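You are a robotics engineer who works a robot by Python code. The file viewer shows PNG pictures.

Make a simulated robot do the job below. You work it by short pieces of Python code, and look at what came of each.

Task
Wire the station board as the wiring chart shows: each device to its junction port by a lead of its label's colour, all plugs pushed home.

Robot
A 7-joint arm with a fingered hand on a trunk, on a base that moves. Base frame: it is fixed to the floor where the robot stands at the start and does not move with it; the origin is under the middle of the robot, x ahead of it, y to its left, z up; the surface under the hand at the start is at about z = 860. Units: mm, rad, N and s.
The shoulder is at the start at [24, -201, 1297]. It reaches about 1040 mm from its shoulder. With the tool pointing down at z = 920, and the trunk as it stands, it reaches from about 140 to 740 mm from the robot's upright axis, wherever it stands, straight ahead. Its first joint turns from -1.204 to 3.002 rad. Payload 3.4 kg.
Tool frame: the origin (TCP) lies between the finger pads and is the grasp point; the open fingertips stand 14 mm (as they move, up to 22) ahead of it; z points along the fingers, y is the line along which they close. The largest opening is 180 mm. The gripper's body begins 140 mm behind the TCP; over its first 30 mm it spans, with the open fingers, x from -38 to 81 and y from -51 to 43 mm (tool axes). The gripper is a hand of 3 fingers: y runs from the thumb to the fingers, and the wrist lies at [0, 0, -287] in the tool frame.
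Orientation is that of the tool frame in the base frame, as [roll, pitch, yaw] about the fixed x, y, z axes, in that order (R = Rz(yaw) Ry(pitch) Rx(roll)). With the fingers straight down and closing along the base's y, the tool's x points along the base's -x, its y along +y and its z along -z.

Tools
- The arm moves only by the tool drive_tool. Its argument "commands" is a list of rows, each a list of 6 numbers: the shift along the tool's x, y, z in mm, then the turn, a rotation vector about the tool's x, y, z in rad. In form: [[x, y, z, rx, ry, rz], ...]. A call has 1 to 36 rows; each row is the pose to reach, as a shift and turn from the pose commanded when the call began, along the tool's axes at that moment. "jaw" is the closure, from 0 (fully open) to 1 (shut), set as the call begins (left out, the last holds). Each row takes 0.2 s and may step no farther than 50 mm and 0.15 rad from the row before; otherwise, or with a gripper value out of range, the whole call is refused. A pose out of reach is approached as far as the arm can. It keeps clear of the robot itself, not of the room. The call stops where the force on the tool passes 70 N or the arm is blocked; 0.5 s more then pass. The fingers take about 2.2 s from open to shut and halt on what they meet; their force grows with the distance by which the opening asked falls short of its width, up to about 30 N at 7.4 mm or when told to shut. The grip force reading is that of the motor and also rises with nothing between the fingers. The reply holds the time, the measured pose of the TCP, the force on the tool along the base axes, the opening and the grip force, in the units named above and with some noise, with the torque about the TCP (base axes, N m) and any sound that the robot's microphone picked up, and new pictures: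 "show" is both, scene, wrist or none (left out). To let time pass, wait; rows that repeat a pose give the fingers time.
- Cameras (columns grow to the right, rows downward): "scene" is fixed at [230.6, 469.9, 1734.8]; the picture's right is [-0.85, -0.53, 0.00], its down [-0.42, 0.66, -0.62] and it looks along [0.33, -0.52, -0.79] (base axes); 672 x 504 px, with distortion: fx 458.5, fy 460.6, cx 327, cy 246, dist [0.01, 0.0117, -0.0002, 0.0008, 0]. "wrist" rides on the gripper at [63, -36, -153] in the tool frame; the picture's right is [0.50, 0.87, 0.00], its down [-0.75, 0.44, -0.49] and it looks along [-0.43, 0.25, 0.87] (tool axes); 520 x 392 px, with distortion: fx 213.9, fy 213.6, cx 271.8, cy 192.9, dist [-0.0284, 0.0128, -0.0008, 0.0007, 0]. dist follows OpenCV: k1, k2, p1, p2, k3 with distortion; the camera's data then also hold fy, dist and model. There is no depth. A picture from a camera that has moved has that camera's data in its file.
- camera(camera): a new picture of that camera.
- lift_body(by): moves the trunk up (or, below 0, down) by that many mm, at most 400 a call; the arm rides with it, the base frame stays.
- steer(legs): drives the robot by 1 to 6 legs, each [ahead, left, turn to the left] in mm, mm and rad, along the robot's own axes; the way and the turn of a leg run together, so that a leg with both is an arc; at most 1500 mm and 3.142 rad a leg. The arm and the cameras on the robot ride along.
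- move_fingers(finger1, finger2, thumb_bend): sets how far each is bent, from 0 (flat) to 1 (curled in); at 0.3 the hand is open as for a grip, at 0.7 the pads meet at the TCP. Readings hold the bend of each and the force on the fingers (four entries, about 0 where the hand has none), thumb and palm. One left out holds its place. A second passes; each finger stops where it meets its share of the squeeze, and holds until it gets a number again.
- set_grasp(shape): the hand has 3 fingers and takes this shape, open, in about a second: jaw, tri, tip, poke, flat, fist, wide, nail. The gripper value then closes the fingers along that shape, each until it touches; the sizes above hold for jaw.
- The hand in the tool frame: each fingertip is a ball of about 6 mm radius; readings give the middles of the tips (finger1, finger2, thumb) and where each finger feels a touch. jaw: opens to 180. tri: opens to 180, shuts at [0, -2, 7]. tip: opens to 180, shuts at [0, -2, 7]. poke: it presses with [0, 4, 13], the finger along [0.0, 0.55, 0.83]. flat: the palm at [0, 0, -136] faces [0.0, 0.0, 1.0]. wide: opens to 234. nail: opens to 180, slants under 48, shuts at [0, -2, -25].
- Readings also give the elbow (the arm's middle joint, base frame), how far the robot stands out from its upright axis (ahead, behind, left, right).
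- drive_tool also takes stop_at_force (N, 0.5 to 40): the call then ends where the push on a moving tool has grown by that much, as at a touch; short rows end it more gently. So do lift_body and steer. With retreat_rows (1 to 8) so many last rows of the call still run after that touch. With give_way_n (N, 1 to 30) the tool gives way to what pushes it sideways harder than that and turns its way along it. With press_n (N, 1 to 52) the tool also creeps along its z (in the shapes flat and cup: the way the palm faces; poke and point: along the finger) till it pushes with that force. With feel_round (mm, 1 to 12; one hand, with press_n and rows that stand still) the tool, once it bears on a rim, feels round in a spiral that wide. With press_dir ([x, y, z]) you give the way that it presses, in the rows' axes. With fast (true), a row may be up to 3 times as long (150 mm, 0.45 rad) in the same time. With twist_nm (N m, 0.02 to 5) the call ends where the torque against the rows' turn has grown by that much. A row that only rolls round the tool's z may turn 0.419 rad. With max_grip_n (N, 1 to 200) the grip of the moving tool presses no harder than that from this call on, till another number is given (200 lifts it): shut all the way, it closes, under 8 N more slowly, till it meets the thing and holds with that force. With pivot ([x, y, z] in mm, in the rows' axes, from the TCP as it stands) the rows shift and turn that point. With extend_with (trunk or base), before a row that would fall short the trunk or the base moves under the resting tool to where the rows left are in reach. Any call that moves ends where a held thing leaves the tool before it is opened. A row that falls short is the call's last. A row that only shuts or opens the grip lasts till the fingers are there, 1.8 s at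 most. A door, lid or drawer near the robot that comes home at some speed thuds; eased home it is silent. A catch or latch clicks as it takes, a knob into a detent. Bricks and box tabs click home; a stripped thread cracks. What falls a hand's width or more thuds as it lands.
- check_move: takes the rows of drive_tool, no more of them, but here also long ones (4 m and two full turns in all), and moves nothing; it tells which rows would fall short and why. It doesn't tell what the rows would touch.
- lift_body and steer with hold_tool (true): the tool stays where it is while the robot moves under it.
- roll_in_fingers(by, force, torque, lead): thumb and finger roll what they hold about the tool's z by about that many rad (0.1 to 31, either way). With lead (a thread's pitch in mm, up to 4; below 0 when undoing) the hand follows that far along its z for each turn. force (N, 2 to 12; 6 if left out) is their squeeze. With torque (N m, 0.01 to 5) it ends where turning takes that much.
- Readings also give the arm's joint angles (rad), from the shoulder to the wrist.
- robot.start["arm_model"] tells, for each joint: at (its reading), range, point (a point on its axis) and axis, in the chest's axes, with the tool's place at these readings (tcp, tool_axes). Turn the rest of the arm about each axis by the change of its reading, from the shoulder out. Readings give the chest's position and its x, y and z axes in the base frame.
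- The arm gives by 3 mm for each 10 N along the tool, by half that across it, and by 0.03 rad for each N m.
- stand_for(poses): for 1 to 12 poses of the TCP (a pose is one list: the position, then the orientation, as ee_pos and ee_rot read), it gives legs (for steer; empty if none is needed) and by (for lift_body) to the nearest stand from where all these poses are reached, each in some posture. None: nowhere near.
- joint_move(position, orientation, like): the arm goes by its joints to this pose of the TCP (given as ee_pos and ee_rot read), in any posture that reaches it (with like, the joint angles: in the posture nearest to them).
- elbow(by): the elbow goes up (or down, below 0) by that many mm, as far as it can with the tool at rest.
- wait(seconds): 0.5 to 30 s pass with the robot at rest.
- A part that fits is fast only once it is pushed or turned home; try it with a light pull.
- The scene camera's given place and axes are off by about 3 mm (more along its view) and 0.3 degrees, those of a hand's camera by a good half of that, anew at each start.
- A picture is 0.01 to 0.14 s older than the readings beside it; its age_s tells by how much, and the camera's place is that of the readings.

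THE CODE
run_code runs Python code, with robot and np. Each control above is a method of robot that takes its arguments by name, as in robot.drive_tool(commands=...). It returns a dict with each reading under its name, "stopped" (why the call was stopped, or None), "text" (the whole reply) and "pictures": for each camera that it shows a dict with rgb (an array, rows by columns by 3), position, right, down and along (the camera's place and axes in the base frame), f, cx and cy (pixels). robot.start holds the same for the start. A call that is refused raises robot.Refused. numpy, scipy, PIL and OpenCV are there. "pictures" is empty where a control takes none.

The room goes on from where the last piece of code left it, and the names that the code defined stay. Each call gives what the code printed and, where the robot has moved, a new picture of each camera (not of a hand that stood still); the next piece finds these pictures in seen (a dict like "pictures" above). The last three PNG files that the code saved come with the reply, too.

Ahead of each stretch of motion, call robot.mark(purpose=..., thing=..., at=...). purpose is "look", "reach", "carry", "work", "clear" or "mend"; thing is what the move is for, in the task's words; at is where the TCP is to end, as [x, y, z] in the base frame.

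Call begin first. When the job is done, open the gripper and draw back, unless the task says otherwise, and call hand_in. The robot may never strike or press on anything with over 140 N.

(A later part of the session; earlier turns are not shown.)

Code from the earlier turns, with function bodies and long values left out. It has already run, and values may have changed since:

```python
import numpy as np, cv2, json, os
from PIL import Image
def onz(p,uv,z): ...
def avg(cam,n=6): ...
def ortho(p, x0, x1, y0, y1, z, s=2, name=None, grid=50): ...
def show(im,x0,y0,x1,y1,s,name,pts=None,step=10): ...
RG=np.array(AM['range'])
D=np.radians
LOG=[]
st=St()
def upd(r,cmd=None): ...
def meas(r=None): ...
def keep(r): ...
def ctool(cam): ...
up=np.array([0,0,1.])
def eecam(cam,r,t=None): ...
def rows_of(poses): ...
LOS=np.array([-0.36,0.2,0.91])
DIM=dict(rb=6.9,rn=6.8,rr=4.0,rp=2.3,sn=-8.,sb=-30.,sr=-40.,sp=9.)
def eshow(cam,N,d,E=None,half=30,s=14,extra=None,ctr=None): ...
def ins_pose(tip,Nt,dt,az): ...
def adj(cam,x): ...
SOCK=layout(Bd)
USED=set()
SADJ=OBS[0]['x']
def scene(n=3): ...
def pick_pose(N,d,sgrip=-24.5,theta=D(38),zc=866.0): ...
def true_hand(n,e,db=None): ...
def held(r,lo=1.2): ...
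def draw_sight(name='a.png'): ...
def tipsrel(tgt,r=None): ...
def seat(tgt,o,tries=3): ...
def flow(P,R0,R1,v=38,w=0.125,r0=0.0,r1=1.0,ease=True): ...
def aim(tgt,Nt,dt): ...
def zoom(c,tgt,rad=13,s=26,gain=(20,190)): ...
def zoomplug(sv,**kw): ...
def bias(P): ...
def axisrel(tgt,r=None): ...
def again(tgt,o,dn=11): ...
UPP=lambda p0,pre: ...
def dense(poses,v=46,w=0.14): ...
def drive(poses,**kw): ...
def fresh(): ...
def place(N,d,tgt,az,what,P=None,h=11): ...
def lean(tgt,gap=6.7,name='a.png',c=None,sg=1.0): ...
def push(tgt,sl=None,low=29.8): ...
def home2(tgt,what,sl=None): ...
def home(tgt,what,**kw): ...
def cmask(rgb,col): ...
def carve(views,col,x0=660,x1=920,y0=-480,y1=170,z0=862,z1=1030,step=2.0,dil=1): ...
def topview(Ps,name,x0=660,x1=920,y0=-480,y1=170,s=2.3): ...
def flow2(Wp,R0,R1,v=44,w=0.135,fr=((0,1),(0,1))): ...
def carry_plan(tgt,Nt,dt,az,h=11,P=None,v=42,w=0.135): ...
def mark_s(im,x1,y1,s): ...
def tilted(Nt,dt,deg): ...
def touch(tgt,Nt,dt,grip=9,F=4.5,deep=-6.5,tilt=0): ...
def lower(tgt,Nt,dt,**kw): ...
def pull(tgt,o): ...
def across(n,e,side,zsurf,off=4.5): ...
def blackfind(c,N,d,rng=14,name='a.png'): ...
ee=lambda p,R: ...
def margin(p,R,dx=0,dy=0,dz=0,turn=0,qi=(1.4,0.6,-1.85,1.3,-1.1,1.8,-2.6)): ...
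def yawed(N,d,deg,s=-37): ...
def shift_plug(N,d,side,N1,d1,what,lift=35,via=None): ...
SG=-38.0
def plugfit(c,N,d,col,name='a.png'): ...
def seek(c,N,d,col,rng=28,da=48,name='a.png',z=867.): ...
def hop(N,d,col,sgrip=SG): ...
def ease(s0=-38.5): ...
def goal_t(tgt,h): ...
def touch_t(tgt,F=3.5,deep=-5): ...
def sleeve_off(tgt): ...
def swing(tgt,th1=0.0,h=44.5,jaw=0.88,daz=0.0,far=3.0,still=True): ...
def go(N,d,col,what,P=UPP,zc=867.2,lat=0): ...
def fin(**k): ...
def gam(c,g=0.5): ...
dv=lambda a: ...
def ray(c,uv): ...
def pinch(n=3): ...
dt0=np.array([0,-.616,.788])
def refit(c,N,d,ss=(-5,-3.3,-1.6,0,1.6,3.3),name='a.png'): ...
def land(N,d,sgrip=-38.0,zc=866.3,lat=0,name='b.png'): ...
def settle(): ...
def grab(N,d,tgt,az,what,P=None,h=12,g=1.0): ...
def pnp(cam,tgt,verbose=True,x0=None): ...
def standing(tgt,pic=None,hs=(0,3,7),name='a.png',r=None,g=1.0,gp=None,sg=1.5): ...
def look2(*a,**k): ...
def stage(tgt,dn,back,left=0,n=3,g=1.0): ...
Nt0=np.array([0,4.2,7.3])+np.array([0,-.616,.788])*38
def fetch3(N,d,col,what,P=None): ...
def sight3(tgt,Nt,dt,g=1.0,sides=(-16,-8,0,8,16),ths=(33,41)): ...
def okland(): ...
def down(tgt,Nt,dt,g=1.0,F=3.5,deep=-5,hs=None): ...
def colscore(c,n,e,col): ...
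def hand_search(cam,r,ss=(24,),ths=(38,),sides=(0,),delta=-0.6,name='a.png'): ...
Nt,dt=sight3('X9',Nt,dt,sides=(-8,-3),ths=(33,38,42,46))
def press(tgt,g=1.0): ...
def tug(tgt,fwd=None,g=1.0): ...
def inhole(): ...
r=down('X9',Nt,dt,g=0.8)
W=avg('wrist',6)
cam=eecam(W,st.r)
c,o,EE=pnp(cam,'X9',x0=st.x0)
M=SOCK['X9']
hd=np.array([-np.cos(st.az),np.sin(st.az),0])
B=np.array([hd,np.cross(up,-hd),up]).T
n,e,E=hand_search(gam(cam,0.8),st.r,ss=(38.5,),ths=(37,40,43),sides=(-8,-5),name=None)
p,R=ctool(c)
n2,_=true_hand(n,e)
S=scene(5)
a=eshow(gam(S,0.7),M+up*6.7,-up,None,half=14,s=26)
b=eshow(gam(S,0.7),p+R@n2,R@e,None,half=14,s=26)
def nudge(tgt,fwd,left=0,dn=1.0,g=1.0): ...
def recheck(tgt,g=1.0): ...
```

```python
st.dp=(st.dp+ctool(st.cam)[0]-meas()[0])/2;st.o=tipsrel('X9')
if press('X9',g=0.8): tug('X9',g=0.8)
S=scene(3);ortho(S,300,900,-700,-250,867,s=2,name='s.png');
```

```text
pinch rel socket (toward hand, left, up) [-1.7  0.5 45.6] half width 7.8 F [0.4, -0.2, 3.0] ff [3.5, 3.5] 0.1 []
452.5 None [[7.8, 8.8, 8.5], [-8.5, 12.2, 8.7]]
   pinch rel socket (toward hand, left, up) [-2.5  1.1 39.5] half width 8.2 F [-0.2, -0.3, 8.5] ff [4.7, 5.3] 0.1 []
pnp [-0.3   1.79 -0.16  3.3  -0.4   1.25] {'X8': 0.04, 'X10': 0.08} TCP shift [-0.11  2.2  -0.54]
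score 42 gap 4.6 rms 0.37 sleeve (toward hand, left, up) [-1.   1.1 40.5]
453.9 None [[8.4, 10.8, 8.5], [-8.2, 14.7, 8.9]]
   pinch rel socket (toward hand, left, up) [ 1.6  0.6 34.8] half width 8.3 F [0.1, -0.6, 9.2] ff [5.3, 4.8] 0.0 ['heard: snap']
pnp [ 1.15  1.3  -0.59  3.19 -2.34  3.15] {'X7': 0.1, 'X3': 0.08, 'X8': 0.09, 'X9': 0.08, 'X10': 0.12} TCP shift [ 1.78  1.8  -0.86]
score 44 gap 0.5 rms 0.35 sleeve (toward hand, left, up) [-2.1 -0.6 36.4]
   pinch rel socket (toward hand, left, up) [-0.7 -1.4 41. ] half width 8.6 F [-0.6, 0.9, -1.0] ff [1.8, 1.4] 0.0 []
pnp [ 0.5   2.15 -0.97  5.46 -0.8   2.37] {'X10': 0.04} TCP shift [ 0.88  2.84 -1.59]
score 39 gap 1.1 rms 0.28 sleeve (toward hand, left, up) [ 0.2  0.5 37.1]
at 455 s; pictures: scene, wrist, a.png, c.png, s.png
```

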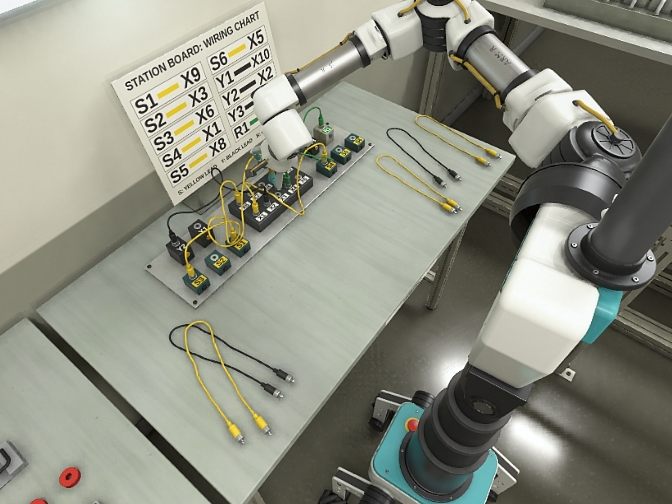

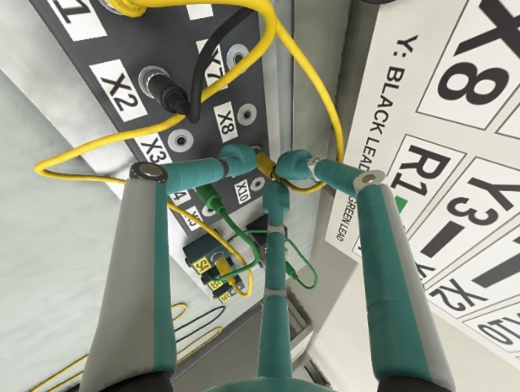

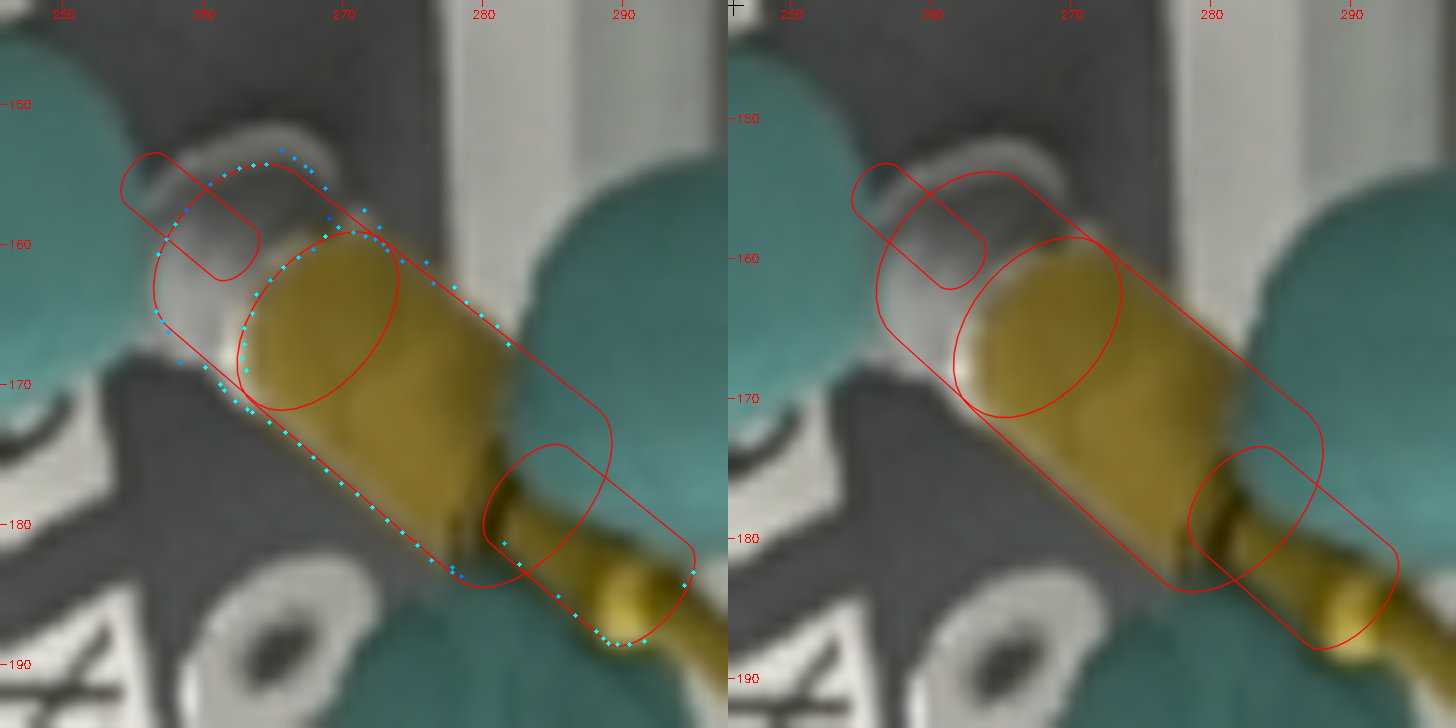

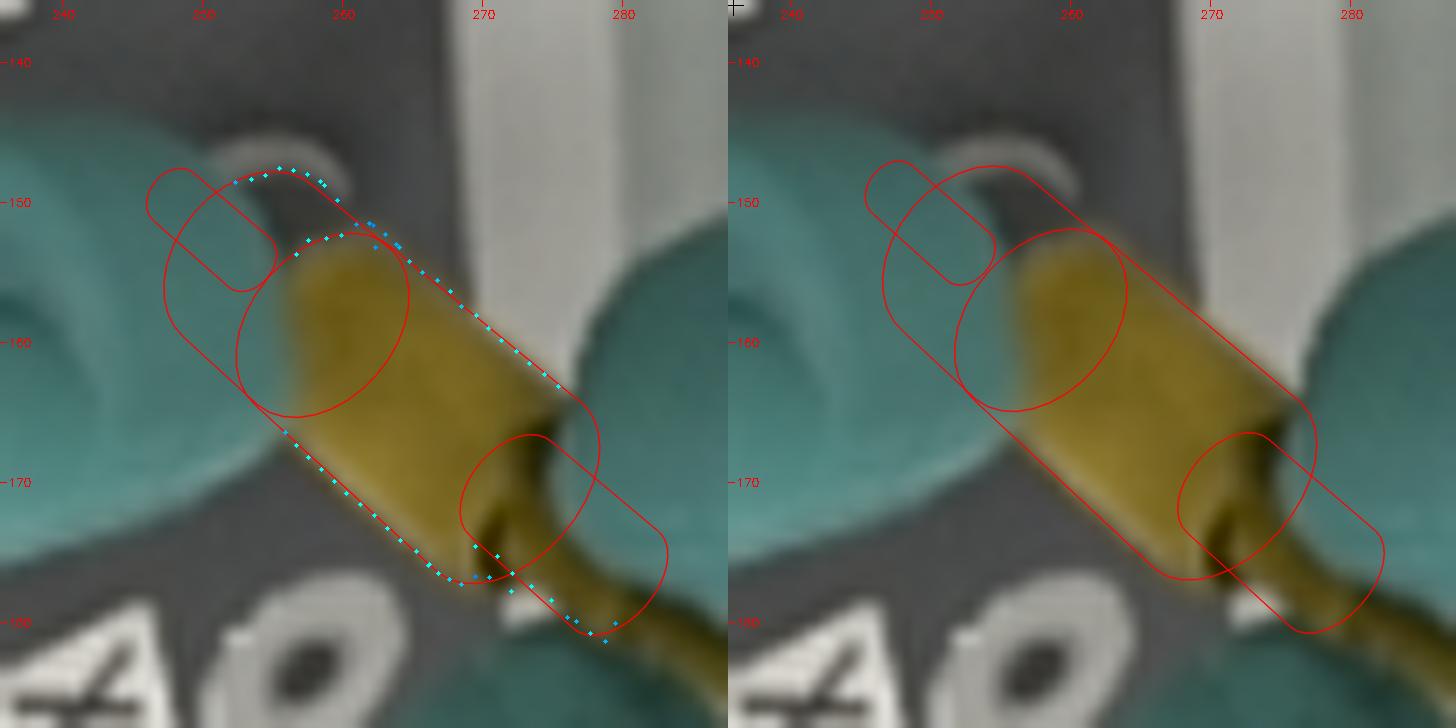

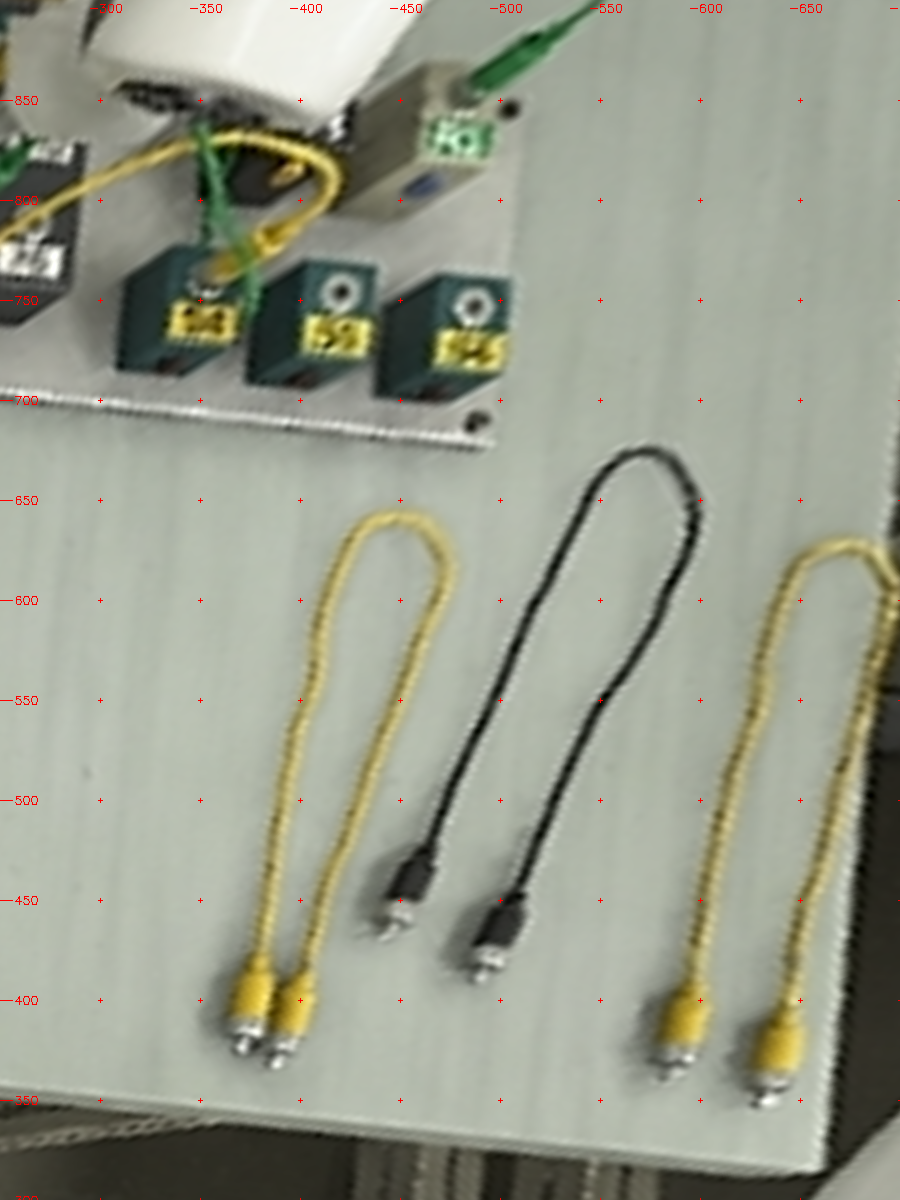

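```python
USED.add('X9')
PL={}
for nm,(x,y,a,col) in dict(L8a=(380,-372,-10,'y'),L8b=(374,-391,-14,'y'),L9a=(438,-446,-26,'k'),L9b=(417,-491,-26,'k'),L10a=(368,-586,-12,'y'),L10b=(356,-635,-12,'y')).items():
    PL[nm]=seek(S,np.array([x,y,867.]),dv(a),col,rng=6,da=12,name=None)
print(RG.round(2).tolist(),st.r['robot x, y, heading'],st.r['stands out'])
QP=(1.4,0.6,-1.85,1.3,-1.1,1.8,-2.6);QI=(1.9,0.6,-2.1,1.65,-2.05,1.0,-1.5)
def table(dx,dy,turn,dz=0):
    out=[]
    for k in ('L8a','L9a','L9b','L10a','L10b'):
        m=margin(*pick_pose(*PL[k],sgrip=SG,zc=867),dx=dx,dy=dy,dz=dz,turn=turn,qi=QP);out.append('%s %.2f/%d%s e%d'%(k,m[0],m[1],'!' if m[2]>1 else '',m[4][1]))
    for k,az in (('S5',5),('S6',10),('Y3',10),('X8',6),('X7',-20),('X5',0)):
        m=margin(*ins_pose(SOCK[k],Nt0,dt0,D(az)),dx=dx,dy=dy,dz=dz,turn=turn,qi=QI);out.append('%s %.2f/%d%s e%d'%(k,m[0],m[1],'!' if m[2]>1 else '',m[4][1]))
    print((dx,dy,turn),' '.join(out))
for dx in (-100,-30):
  for dy in (-150,-250,-330):
    for turn in (0,-0.4): table(dx,dy,turn)
```

```text
plug [ 381.5 -371.4  867. ] yaw -15.3 match 26 rms 0.38 n=146 moved [1.5 0.6]
plug [ 373.4 -388.8  867. ] yaw -11.6 match 29 rms 0.38 n=144 moved [-0.6  2.2]
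plug [ 438.7 -444.8  867. ] yaw -26.9 match 34 rms 0.29 n=142 moved [0.7 1.2]
plug [ 416.1 -489.6  867. ] yaw -27.3 match 32 rms 0.32 n=144 moved [-0.9  1.4]
plug [ 367.8 -588.   867. ] yaw -15.3 match 25 rms 0.41 n=145 moved [-0.2 -2. ]
plug [ 354.8 -640.4  867. ] yaw -6.2 match 26 rms 0.44 n=126 moved [-1.2 -5.4]
[[-1.15, 2.97], [-0.4, 2.57], [-2.57, 2.57], [0.03, 2.51], [-2.86, 2.86], [-2.01, 2.01], [-3.0, 3.0]] [153.8, 51.1, 0.001] [698.0, 279.0, 258.0, 496.0]
(-100, -150, 0) L8a 0.30/6 e-564 L9a 0.15/6 e-561 L9b 0.09/7 e-582 L10a -0.18/7 e-600 L10b -0.35/7 e-601 S5 0.35/3 e-592 S6 0.35/3 e-617 Y3 0.43/3 e-529 X8 0.51/3 e-400 X7 0.49/7 e-438 X5 0.41/3 e-493
(-100, -150, -0.4) L8a 0.13/6 e-499 L9a -0.27/3! e-460 L9b -0.19/7! e-477 L10a -0.52/7! e-492 L10b -0.71/7! e-494 S5 0.50/3 e-551 S6 0.49/3 e-573 Y3 0.60/2 e-483 X8 0.30/2 e-373 X7 0.10/7 e-386 X5 0.54/2 e-463
(-100, -250, 0) L8a 0.35/6 e-631 L9a 0.30/6 e-645 L9b 0.28/6 e-673 L10a 0.10/7 e-698 L10b -0.06/7 e-701 S5 0.37/3 e-628 S6 0.35/3 e-663 Y3 0.46/3 e-568 X8 0.53/2 e-418 X7 0.60/7 e-458 X5 0.48/3 e-517
(-100, -250, -0.4) L8a 0.23/6 e-564 L9a 0.04/6 e-554 L9b 0.06/6 e-593 L10a -0.09/7 e-626 L10b -0.27/7 e-630 S5 0.52/3 e-597 S6 0.50/3 e-625 Y3 0.44/2 e-526 X8 0.07/2 e-384 X7 0.13/2 e-406 X5 0.35/2 e-493
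(-100, -330, 0) L8a 0.35/6 e-675 L9a 0.35/6 e-705 L9b 0.35/6 e-738 L10a 0.27/7 e-763 L10b 0.13/7 e-768 S5 0.43/3 e-649 S6 0.39/3 e-688 Y3 0.50/3 e-591 X8 0.35/2 e-429 X7 0.45/2 e-467 X5 0.53/3 e-530
(-100, -330, -0.4) L8a 0.29/6 e-603 L9a 0.16/6 e-621 L9b 0.19/6 e-662 L10a 0.11/7 e-700 L10b -0.04/7 e-705 S5 0.49/2 e-624 S6 0.53/3 e-658 Y3 0.33/2 e-565 X8 -0.18/2 e-370 X7 -0.10/2 e-399 X5 0.25/2 e-531
(-30, -150, 0) L8a 0.35/6 e-607 L9a 0.27/6 e-612 L9b 0.20/7 e-629 L10a -0.06/7 e-643 L10b -0.22/7 e-644 S5 0.35/3 e-623 S6 0.35/3 e-648 Y3 0.35/3 e-560 X8 0.47/3 e-423 X7 0.46/3 e-457 X5 0.39/3 e-515
(-30, -150, -0.4) L8a 0.27/6 e-555 L9a 0.11/6 e-548 L9b 0.06/7 e-568 L10a -0.22/7 e-586 L10b -0.40/7 e-587 S5 0.42/3 e-575 S6 0.39/3 e-598 Y3 0.54/3 e-522 X8 0.36/2 e-398 X7 0.44/7 e-435 X5 0.52/3 e-488
(-30, -250, 0) L8a 0.38/6 e-675 L9a 0.35/6 e-698 L9b 0.35/6 e-719 L10a 0.20/7 e-736 L10b 0.05/7 e-739 S5 0.35/3 e-652 S6 0.35/3 e-693 Y3 0.41/3 e-595 X8 0.53/3 e-440 X7 0.53/3 e-477 X5 0.47/3 e-532
(-30, -250, -0.4) L8a 0.35/6 e-621 L9a 0.26/6 e-635 L9b 0.25/6 e-663 L10a 0.07/7 e-687 L10b -0.09/7 e-690 S5 0.49/3 e-622 S6 0.46/3 e-652 Y3 0.55/2 e-564 X8 0.22/2 e-442 X7 0.30/2 e-470 X5 0.41/2 e-516
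(-30, -330, 0) L8a 0.45/6 e-713 L9a 0.39/6 e-756 L9b 0.38/6 e-784 L10a 0.35/6 e-801 L10b 0.24/7 e-805 S5 0.42/3 e-667 S6 0.38/3 e-709 Y3 0.47/3 e-614 X8 0.40/2 e-449 X7 0.50/2 e-489 X5 0.52/3 e-541
(-30, -330, -0.4) L8a 0.35/6 e-666 L9a 0.35/6 e-692 L9b 0.35/6 e-725 L10a 0.25/6 e-754 L10b 0.11/7 e-758 S5 0.54/3 e-647 S6 0.51/3 e-683 Y3 0.39/2 e-588 X8 0.02/2 e-444 X7 0.11/2 e-476 X5 0.33/2 e-565
at 455 s; pictures: none, as the robot has not moved
```

```python
show(gam(S,0.6)['rgb'],400,0,672,380,3,'a.png',step=20)
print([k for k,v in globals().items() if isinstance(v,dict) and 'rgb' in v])
s0=robot.start['pictures']['scene'];show(gam(s0,0.6)['rgb'],380,0,672,504,3,'b.png',step=20)
Image.fromarray(gam(robot.start['pictures']['wrist'],0.7)['rgb']).resize((1040,784),Image.LANCZOS).save('c.png')
```

```text
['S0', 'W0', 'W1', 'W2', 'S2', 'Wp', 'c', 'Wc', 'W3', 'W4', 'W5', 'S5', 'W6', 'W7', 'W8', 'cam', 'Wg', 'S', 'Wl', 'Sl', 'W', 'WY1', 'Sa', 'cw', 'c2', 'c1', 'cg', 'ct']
at 455 s; pictures: a.png, b.png, c.png
```

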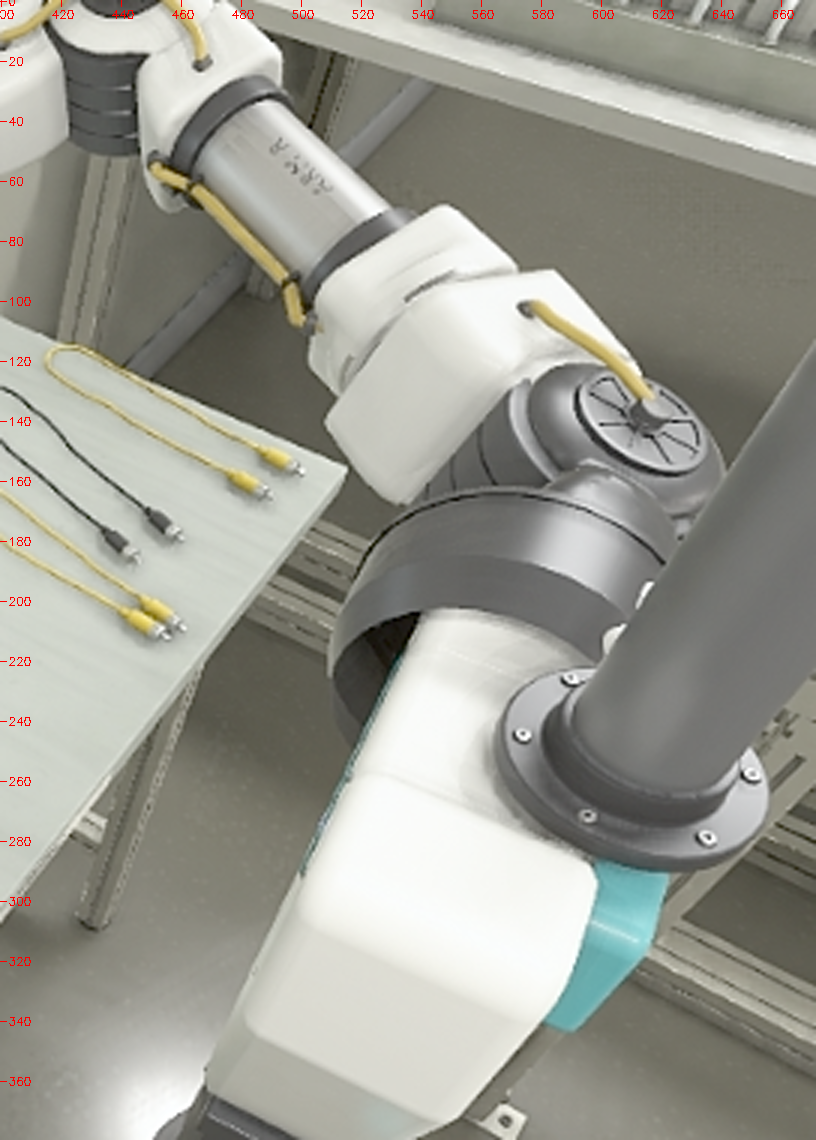

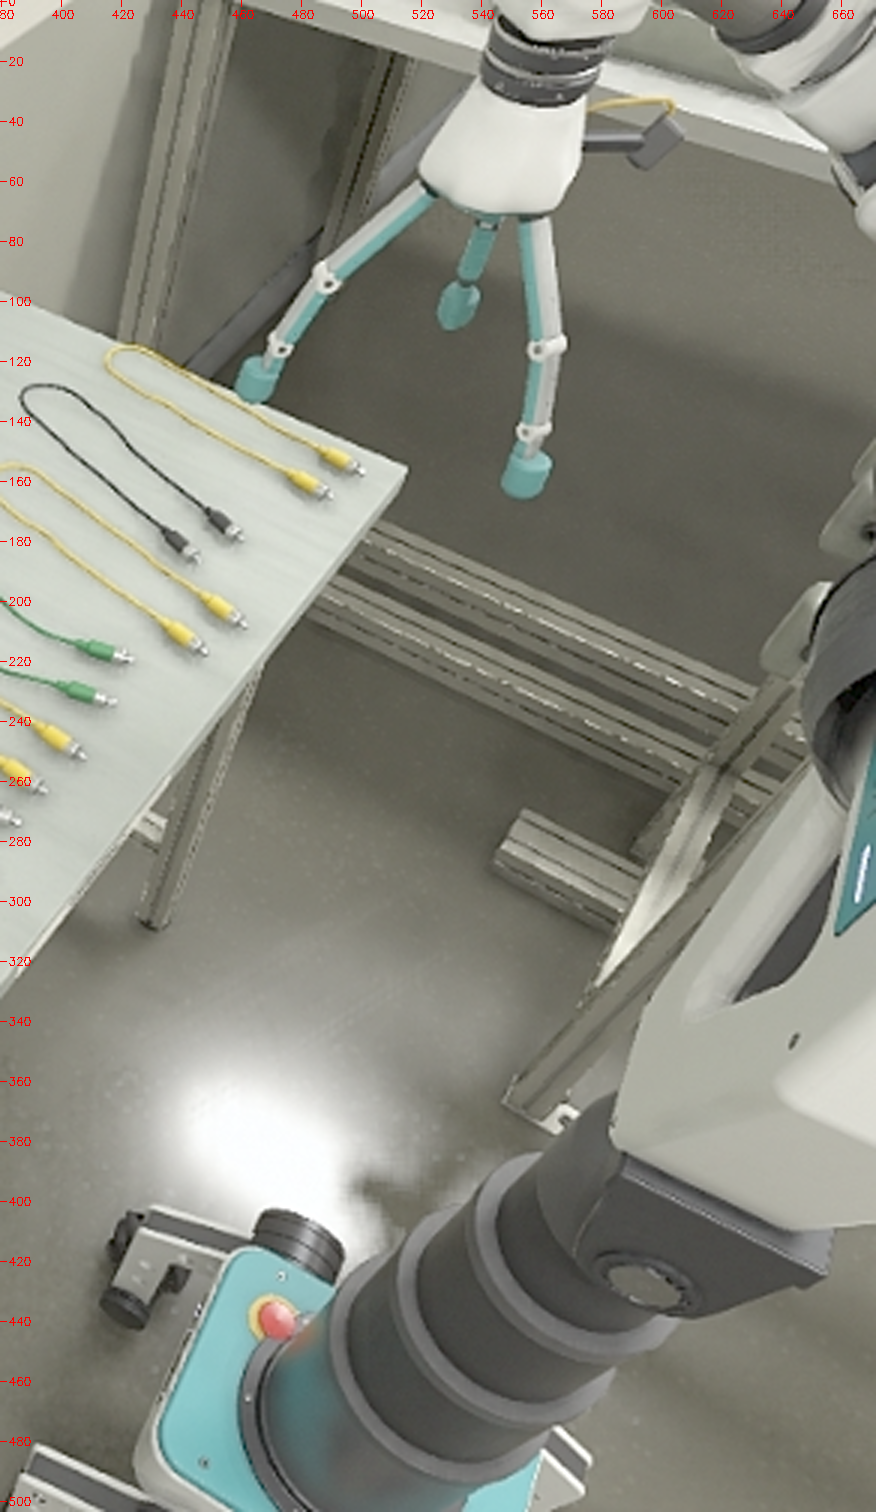

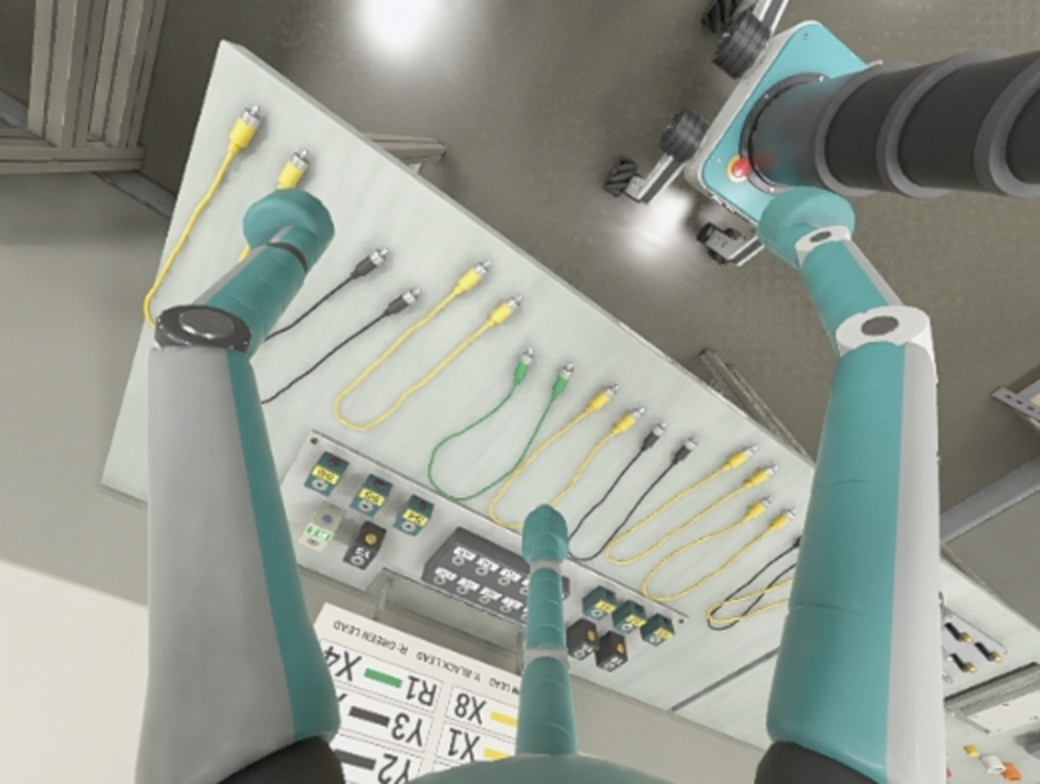

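```python
sa=adj(s0,SADJ);w0=robot.start['pictures']['wrist']
for nm,uv,z in (('foot corner',(547,367),30),('foot corner b',(567,378),0),('cross foot',(544,287),30),('cross foot b',(554,270),40),('rail low a',(481,203),0),('rail low b',(600,270),0),('table leg',(431,309),0),('foot far',(640,255),40)):
    print(nm,onz(sa,uv,z).round(0))
print('post foot by wrist',onz(w0,(70,78),0).round(0),onz(w0,(80,5),0).round(0))
def tri(c1,u1,c2,u2):
    a,b=ray(c1,u1)[0],ray(c2,u2)[0];t=np.linalg.lstsq(np.c_[a,-b],c2['position']-c1['position'],rcond=None)[0];p,q=c1['position']+a*t[0],c2['position']+b*t[1];return ((p+q)/2).round(0),round(float(np.linalg.norm(p-q)),1)
# shelf edge on vertical planes
for uv in ((460,3),(560,30),(670,62)):
    w=ray(sa,uv)[0];print(uv,[(sa['position']+w*(y-sa['position'][1])/w[1]).round(0).tolist() for y in (-800,-900,-1000,-1100)])
for uv in ((432,110),(455,5)):
    w=ray(sa,uv)[0];print('post',uv,[(sa['position']+w*(y-sa['position'][1])/w[1]).round(0).tolist() for y in (-800,-900,-1000,-1100)])
```

```text
foot corner [ -98. -607.   30.]
foot corner b [-182. -622.   -0.]
cross foot [  15. -970.   30.]
cross foot b [    4. -1075.    40.]
rail low a [  431. -1337.     0.]
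rail low b [ -177. -1222.     0.]
table leg [ 392. -625.   -0.]
foot far [ -302. -1364.    40.]
post foot by wrist [  823. -1346.     0.] [  463. -1329.     0.]
(460, 3) [[608.0, -800.0, 1159.0], [637.0, -900.0, 1114.0], [667.0, -1000.0, 1068.0], [697.0, -1100.0, 1023.0]]
(560, 30) [[343.0, -800.0, 1155.0], [352.0, -900.0, 1109.0], [360.0, -1000.0, 1063.0], [369.0, -1100.0, 1018.0]]
(670, 62) [[90.0, -800.0, 1144.0], [79.0, -900.0, 1098.0], [68.0, -1000.0, 1051.0], [56.0, -1100.0, 1005.0]]
post (432, 110) [[623.0, -800.0, 818.0], [653.0, -900.0, 746.0], [684.0, -1000.0, 673.0], [715.0, -1100.0, 601.0]]
post (455, 5) [[620.0, -800.0, 1151.0], [651.0, -900.0, 1105.0], [681.0, -1000.0, 1059.0], [712.0, -1100.0, 1013.0]]
at 455 s; pictures: none, as the robot has not moved
```

```python
PL['L10b']=(PL['L10b'][0],dv(-12))
for a in ((0,-300,0),(0,-300,0.15),(-30,-300,0.15),(0,-270,0.2),(20,-300,0.0)): table(*a)
for az in (-40,-25,-10,6,25,40):
    print(az,[(k,)+margin(*ins_pose(SOCK[k],Nt0,dt0,D(az)),dy=-300,qi=QI)[:2] for k in ('X7','X8','X5','Y3','S5','S6')])
```

```text
(0, -300, 0) L8a 0.47/6 e-713 L9a 0.40/6 e-752 L9b 0.38/6 e-775 L10a 0.33/6 e-791 L10b 0.23/7 e-801 S5 0.40/3 e-669 S6 0.35/3 e-711 Y3 0.44/3 e-617 X8 0.48/2 e-451 X7 0.54/3 e-490 X5 0.50/3 e-541
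(0, -300, 0.15) L8a 0.54/6 e-720 L9a 0.47/6 e-760 L9b 0.44/6 e-782 L10a 0.35/6 e-798 L10b 0.25/7 e-806 S5 0.35/3 e-678 S6 0.32/4 e-729 Y3 0.38/3 e-625 X8 0.50/3 e-452 X7 0.49/3 e-491 X5 0.46/3 e-541
(-30, -300, 0.15) L8a 0.49/6 e-709 L9a 0.42/6 e-746 L9b 0.40/6 e-770 L10a 0.33/6 e-786 L10b 0.22/7 e-796 S5 0.35/3 e-672 S6 0.35/3 e-720 Y3 0.39/3 e-617 X8 0.51/3 e-449 X7 0.50/3 e-488 X5 0.45/3 e-540
(0, -270, 0.2) L8a 0.53/6 e-707 L9a 0.45/6 e-740 L9b 0.42/6 e-759 L10a 0.30/7 e-773 L10b 0.17/7 e-780 S5 0.31/4 e-685 S6 0.29/4 e-731 Y3 0.35/3 e-625 X8 0.47/3 e-450 X7 0.45/3 e-488 X5 0.42/3 e-540
(20, -300, 0.0) L8a 0.50/6 e-721 L9a 0.43/6 e-761 L9b 0.41/6 e-784 L10a 0.34/6 e-799 L10b 0.25/7 e-808 S5 0.39/4 e-673 S6 0.35/3 e-717 Y3 0.44/3 e-622 X8 0.49/2 e-453 X7 0.54/3 e-492 X5 0.51/3 e-542
-40 [('X7', 0.41, 7), ('X8', 0.38, 7), ('X5', 0.39, 3), ('Y3', -0.15, 7), ('S5', 0.07, 7), ('S6', -0.25, 7)]
-25 [('X7', 0.54, 3), ('X8', 0.51, 3), ('X5', 0.42, 3), ('Y3', 0.4, 3), ('S5', 0.35, 3), ('S6', 0.35, 3)]
-10 [('X7', 0.51, 2), ('X8', 0.53, 3), ('X5', 0.48, 3), ('Y3', 0.38, 3), ('S5', 0.35, 3), ('S6', 0.35, 3)]
6 [('X7', 0.39, 2), ('X8', 0.48, 2), ('X5', 0.51, 3), ('Y3', 0.43, 3), ('S5', 0.4, 3), ('S6', 0.35, 3)]
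25 [('X7', 0.32, 2), ('X8', 0.35, 2), ('X5', 0.52, 2), ('Y3', 0.46, 3), ('S5', 0.43, 3), ('S6', 0.39, 3)]
40 [('X7', 0.16, 2), ('X8', 0.28, 2), ('X5', 0.42, 2), ('Y3', 0.48, 3), ('S5', 0.44, 3), ('S6', 0.4, 3)]
at 455 s; pictures: none, as the robot has not moved
```

```python
N,d=PL['L8a'];N0=N
pp,Rp=pick_pose(N,d,sgrip=SG,zc=867.2);pre=pp-Rp@LOS*26+up*4;mid=pre+[8,300,32]
robot.mark(purpose='clear',thing='yellow plug in X9',at=[float(v) for v in st.p+up*40])
r=keep(robot.move_fingers(finger1=0.662,finger2=0.670,thumb_bend=0.632));print(r['fingertips'],r['finger forces'])
fresh();gp,sl=standing('X9',hs=(0,3),gp=0,sg=4,g=0.8,name='c.png')
st.p,st.R=meas();ps=flow([st.p,st.p-st.R[:,2]*100+up*75,mid+[90,-10,150],mid],st.R,Rp,v=44,w=0.14,r0=0.14,r1=0.97)
t=robot.check_move(commands=rows_of(ps))['text'];print(t)
if 'every row is in reach' in t and abs(gp)<2:
    robot.mark(purpose='reach',thing='first plug of a yellow lead, for X8',at=[float(v) for v in pp])
    r=drive(ps);print(r['time'],r['stopped'],r['ee_pos'])
    if not r['stopped']:
        r=upd(robot.steer(legs=[[0,-300,0]]));print(r['text'][:200],r['robot x, y, heading'])
        fresh();c=eecam(st.r['pictures']['wrist'],r);st.cam=c;N,d=seek(c,N,d,'y',rng=6,da=12,name=None);N,d=refit(c,N,d)
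        ortho(c,340,520,-470,-310,867,s=5,name='b.png',grid=20)
```

```text
[[11.0, 7.3, 6.7], [-11.2, 6.2, 7.4], [-0.6, -22.7, 6.8]] [0.3, 0.1, 0.0, 0.0, 0.1, 0.1]
pnp [ 0.2   1.74 -0.22  3.13 -1.11  3.27] {'X3': 0.06, 'X8': 0.09, 'X10': 0.16} TCP shift [ 0.72  2.24 -0.55]
score 45 gap 0.7 rms 0.32 sleeve (toward hand, left, up) [-1.1  2.  36.7]
every row is in reach
fingertips at the last pose, as now bent (base frame): [[447.0, -65.0, 920.0], [440.0, -88.0, 921.0], [426.0, -72.0, 944.0]]
460.0 None [445.7, -75.0, 930.9]
time: 462.7
ee_pos: [444.5, -381.9, 932.2]
ee_rot: [-2.234, 0.002, 1.301]
force: [0.2, -0.5, 0.4]
moment: [0.02, 0.0, -0.01]
opening: 17.3
grip_force: 0.1
shape: fingers
bend: [0.66, 0.67, 0.63]
finge [150.1, -255.6, -0.008]
plug [ 377.3 -372.7  867. ] yaw -16.3 match 14 rms 0.32 n=49 moved [-4.2 -1.3]
plug [ 381.7 -374.6  867. ] yaw -14.1 score 38 rms 0.35 n=71 moved [ 4.4 -1.9] others [('37', 0.1), ('34', 0.7), ('25', 8.7), ('23', 8.4), ('17', 4.3)]
at 463 s; pictures: scene, wrist, c.png, a.png, b.png
```

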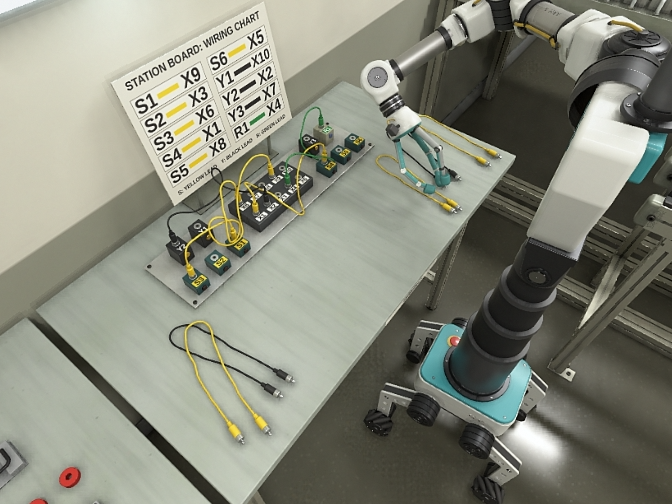

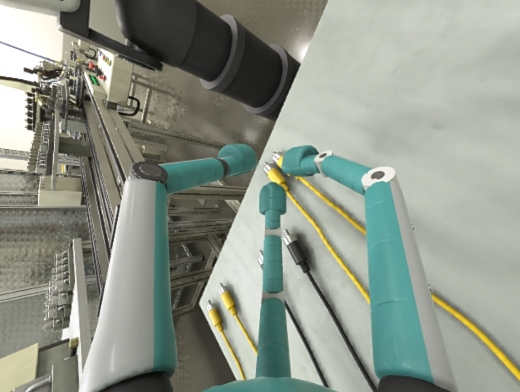

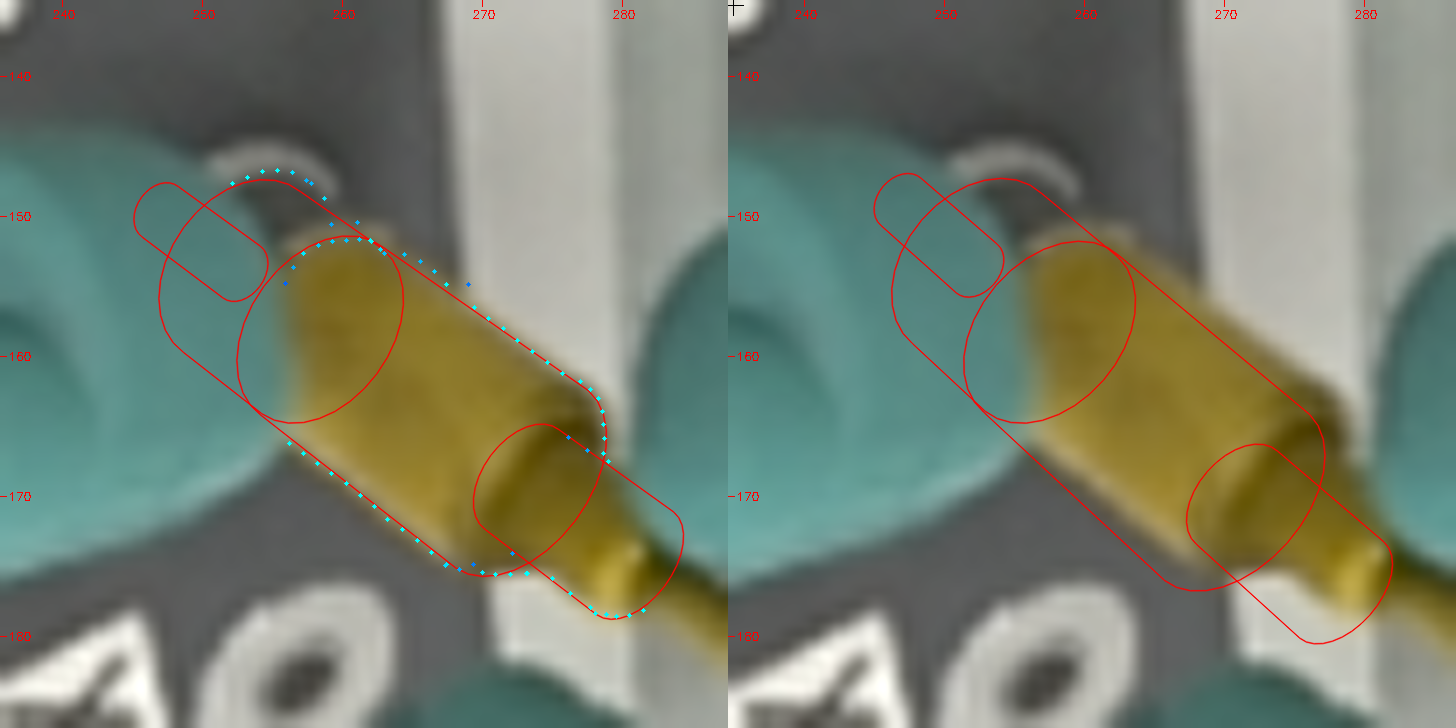

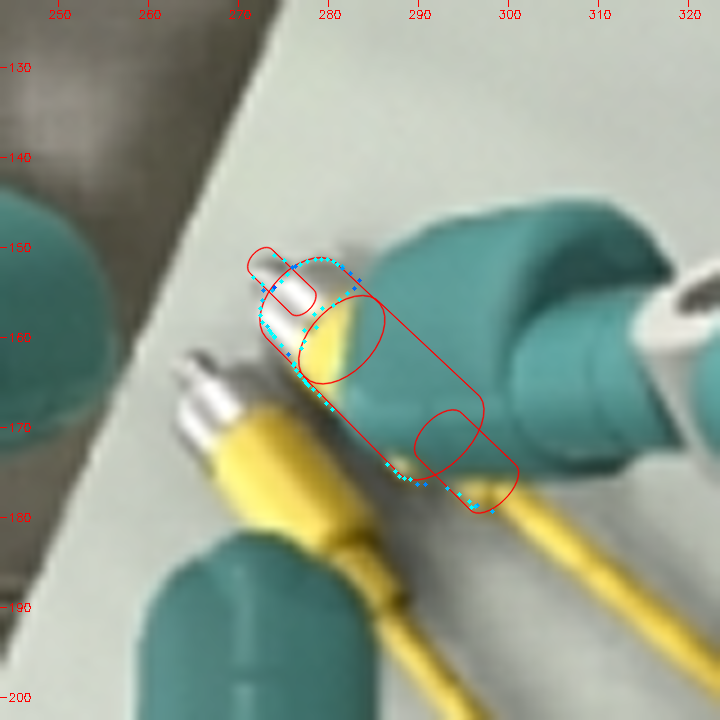

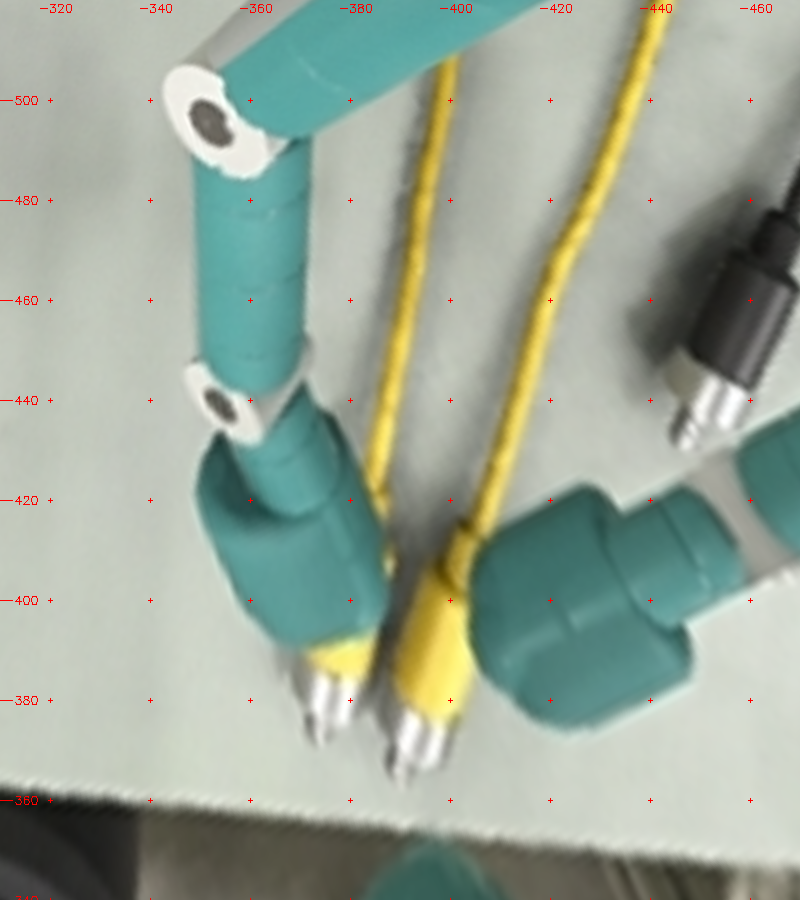

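```python
def hop(N,d,col):
    st.p,st.R=meas();pp,Rp=pick_pose(N,d,sgrip=SG,zc=867.2);pre=pp-Rp@LOS*26+up*4
    r=drive(flow([st.p,pre],st.R,Rp,v=30,w=0.14),show='wrist');c=eecam(r['pictures']['wrist'],r);st.cam=c;n,e=seek(c,N,d,col,rng=8,da=15,name=None);return refit(c,n,e)
N,d=hop(N,d,'y')
n2,e2=refit(st.cam,PL['L8b'][0]+[0,-2.5,0],PL['L8b'][1],name=None)
Bp=np.array([d,np.cross(d,up),up]).T
print('neighbour in plug frame',[((n2+e2*s-N)@Bp).round(1).tolist() for s in (0,-30.5,-41)])
ortho(st.cam,340,520,-470,-310,867,s=5,name='b.png',grid=20);
```

```text
plug [ 378.4 -373.   867. ] yaw -11.3 match 36 rms 0.39 n=93 moved [-3.3  1.6]
plug [ 381.6 -372.7  867. ] yaw -13.3 score 73 rms 0.29 n=107 moved [3.2 0.3] others [('72', 0.0), ('72', 0.0), ('51', 1.3), ('50', 3.0), ('43', 4.9)]
plug [ 374.1 -389.7  867. ] yaw -19.3 score 41 rms 0.25 n=63 moved [0.7 1.5] others [('39', 0.3), ('38', 0.5), ('37', 3.3), ('37', 3.3), ('34', -5.6)]
neighbour in plug frame [[3.4, -18.3, 0.0], [-27.0, -21.5, 0.0], [-37.4, -22.6, 0.0]]
at 464 s; pictures: scene, wrist, a.png, b.png
```

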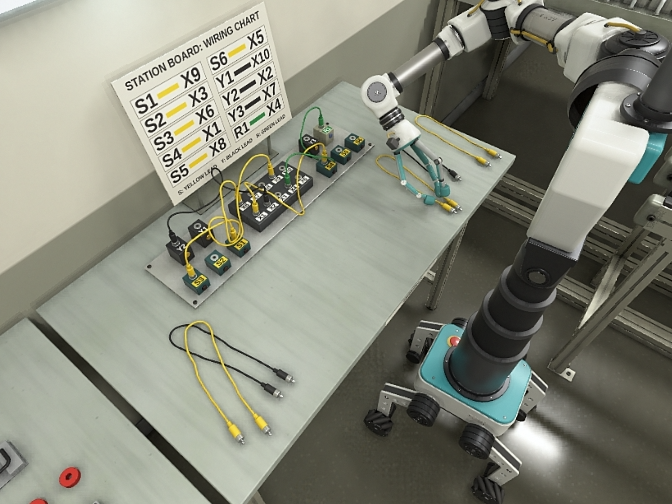

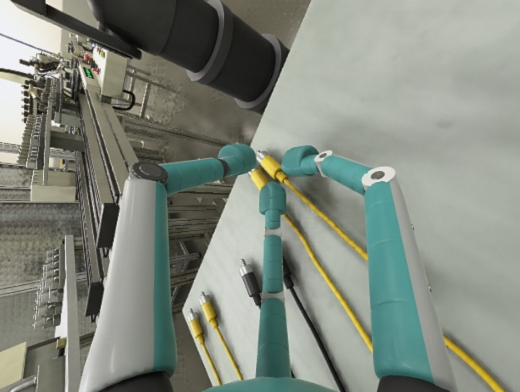

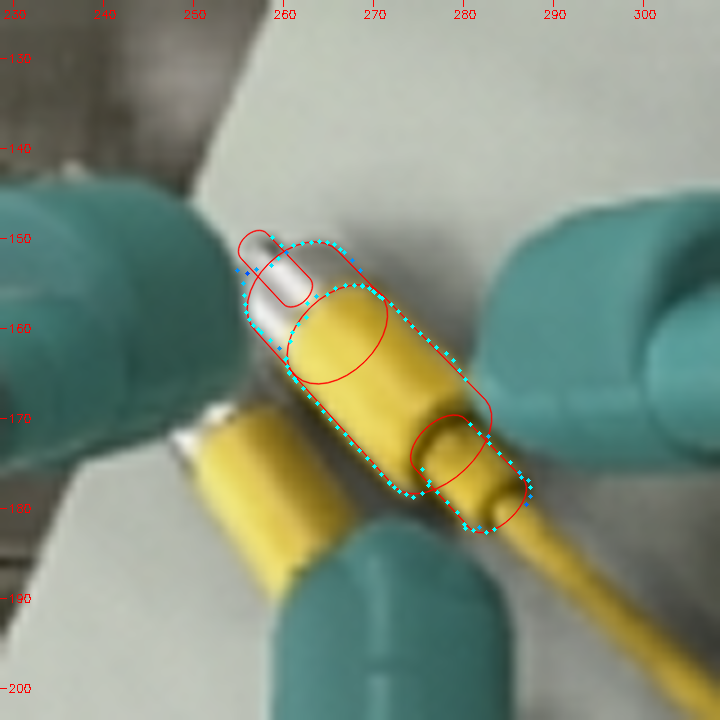

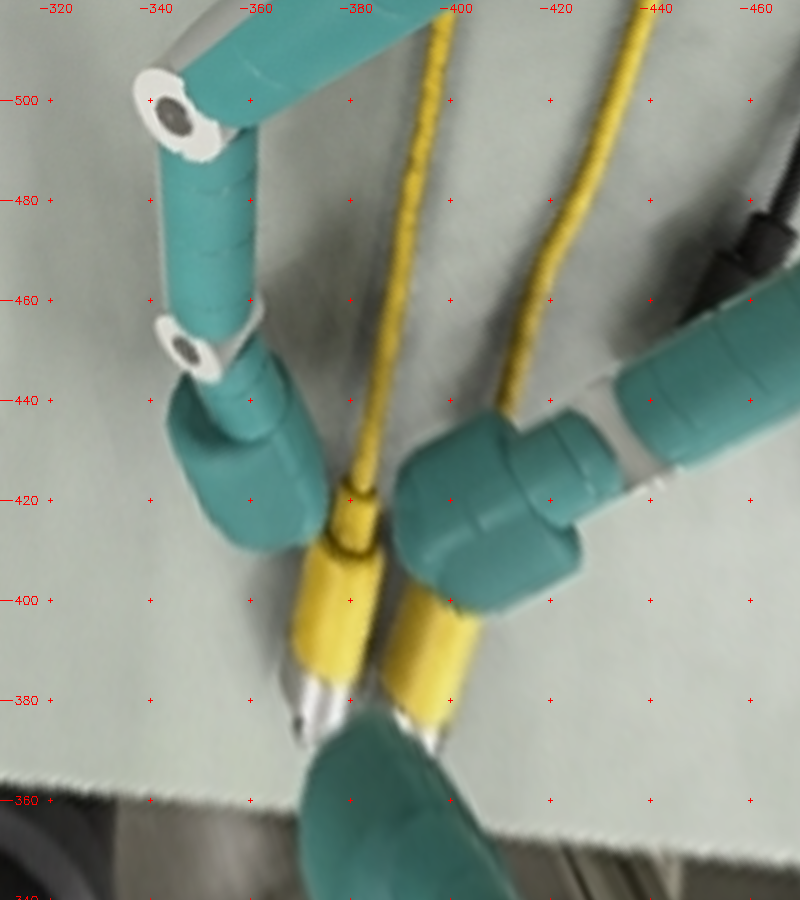

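```python
N,d=land(N,d,zc=865.8,lat=0.8,sgrip=-38.5)
n2,e2=refit(st.cam,n2,e2,name=None)
```

```text
landed 465.4 [421.0, -382.8, 876.1] [-1.6, -0.5, 3.0] [2.4, 0.4] [[15.9, 11.7, 10.2], [-15.8, 8.4, 10.9], None]
plug [ 377.6 -373.1  867. ] yaw -13.5 score 60 rms 0.28 n=85 moved [-3.9 -0.4] others [('59', -0.1), ('59', -0.0), ('21', -7.0), ('18', -4.0)]
tips in plug frame [[-42.5, 13.6, 0.5], [-42.5, -10.0, -0.3], [-25.2, -0.1, 22.8]]
plug [ 375.7 -391.6  867. ] yaw -13.3 score 10 rms 0.18 n=29 moved [ 1.6 -1.8] others [('10', -1.6), ('10', -0.9), ('10', -2.5), ('7', 3.0), ('6', 4.7)]
at 466 s; pictures: scene, wrist, b.png
```

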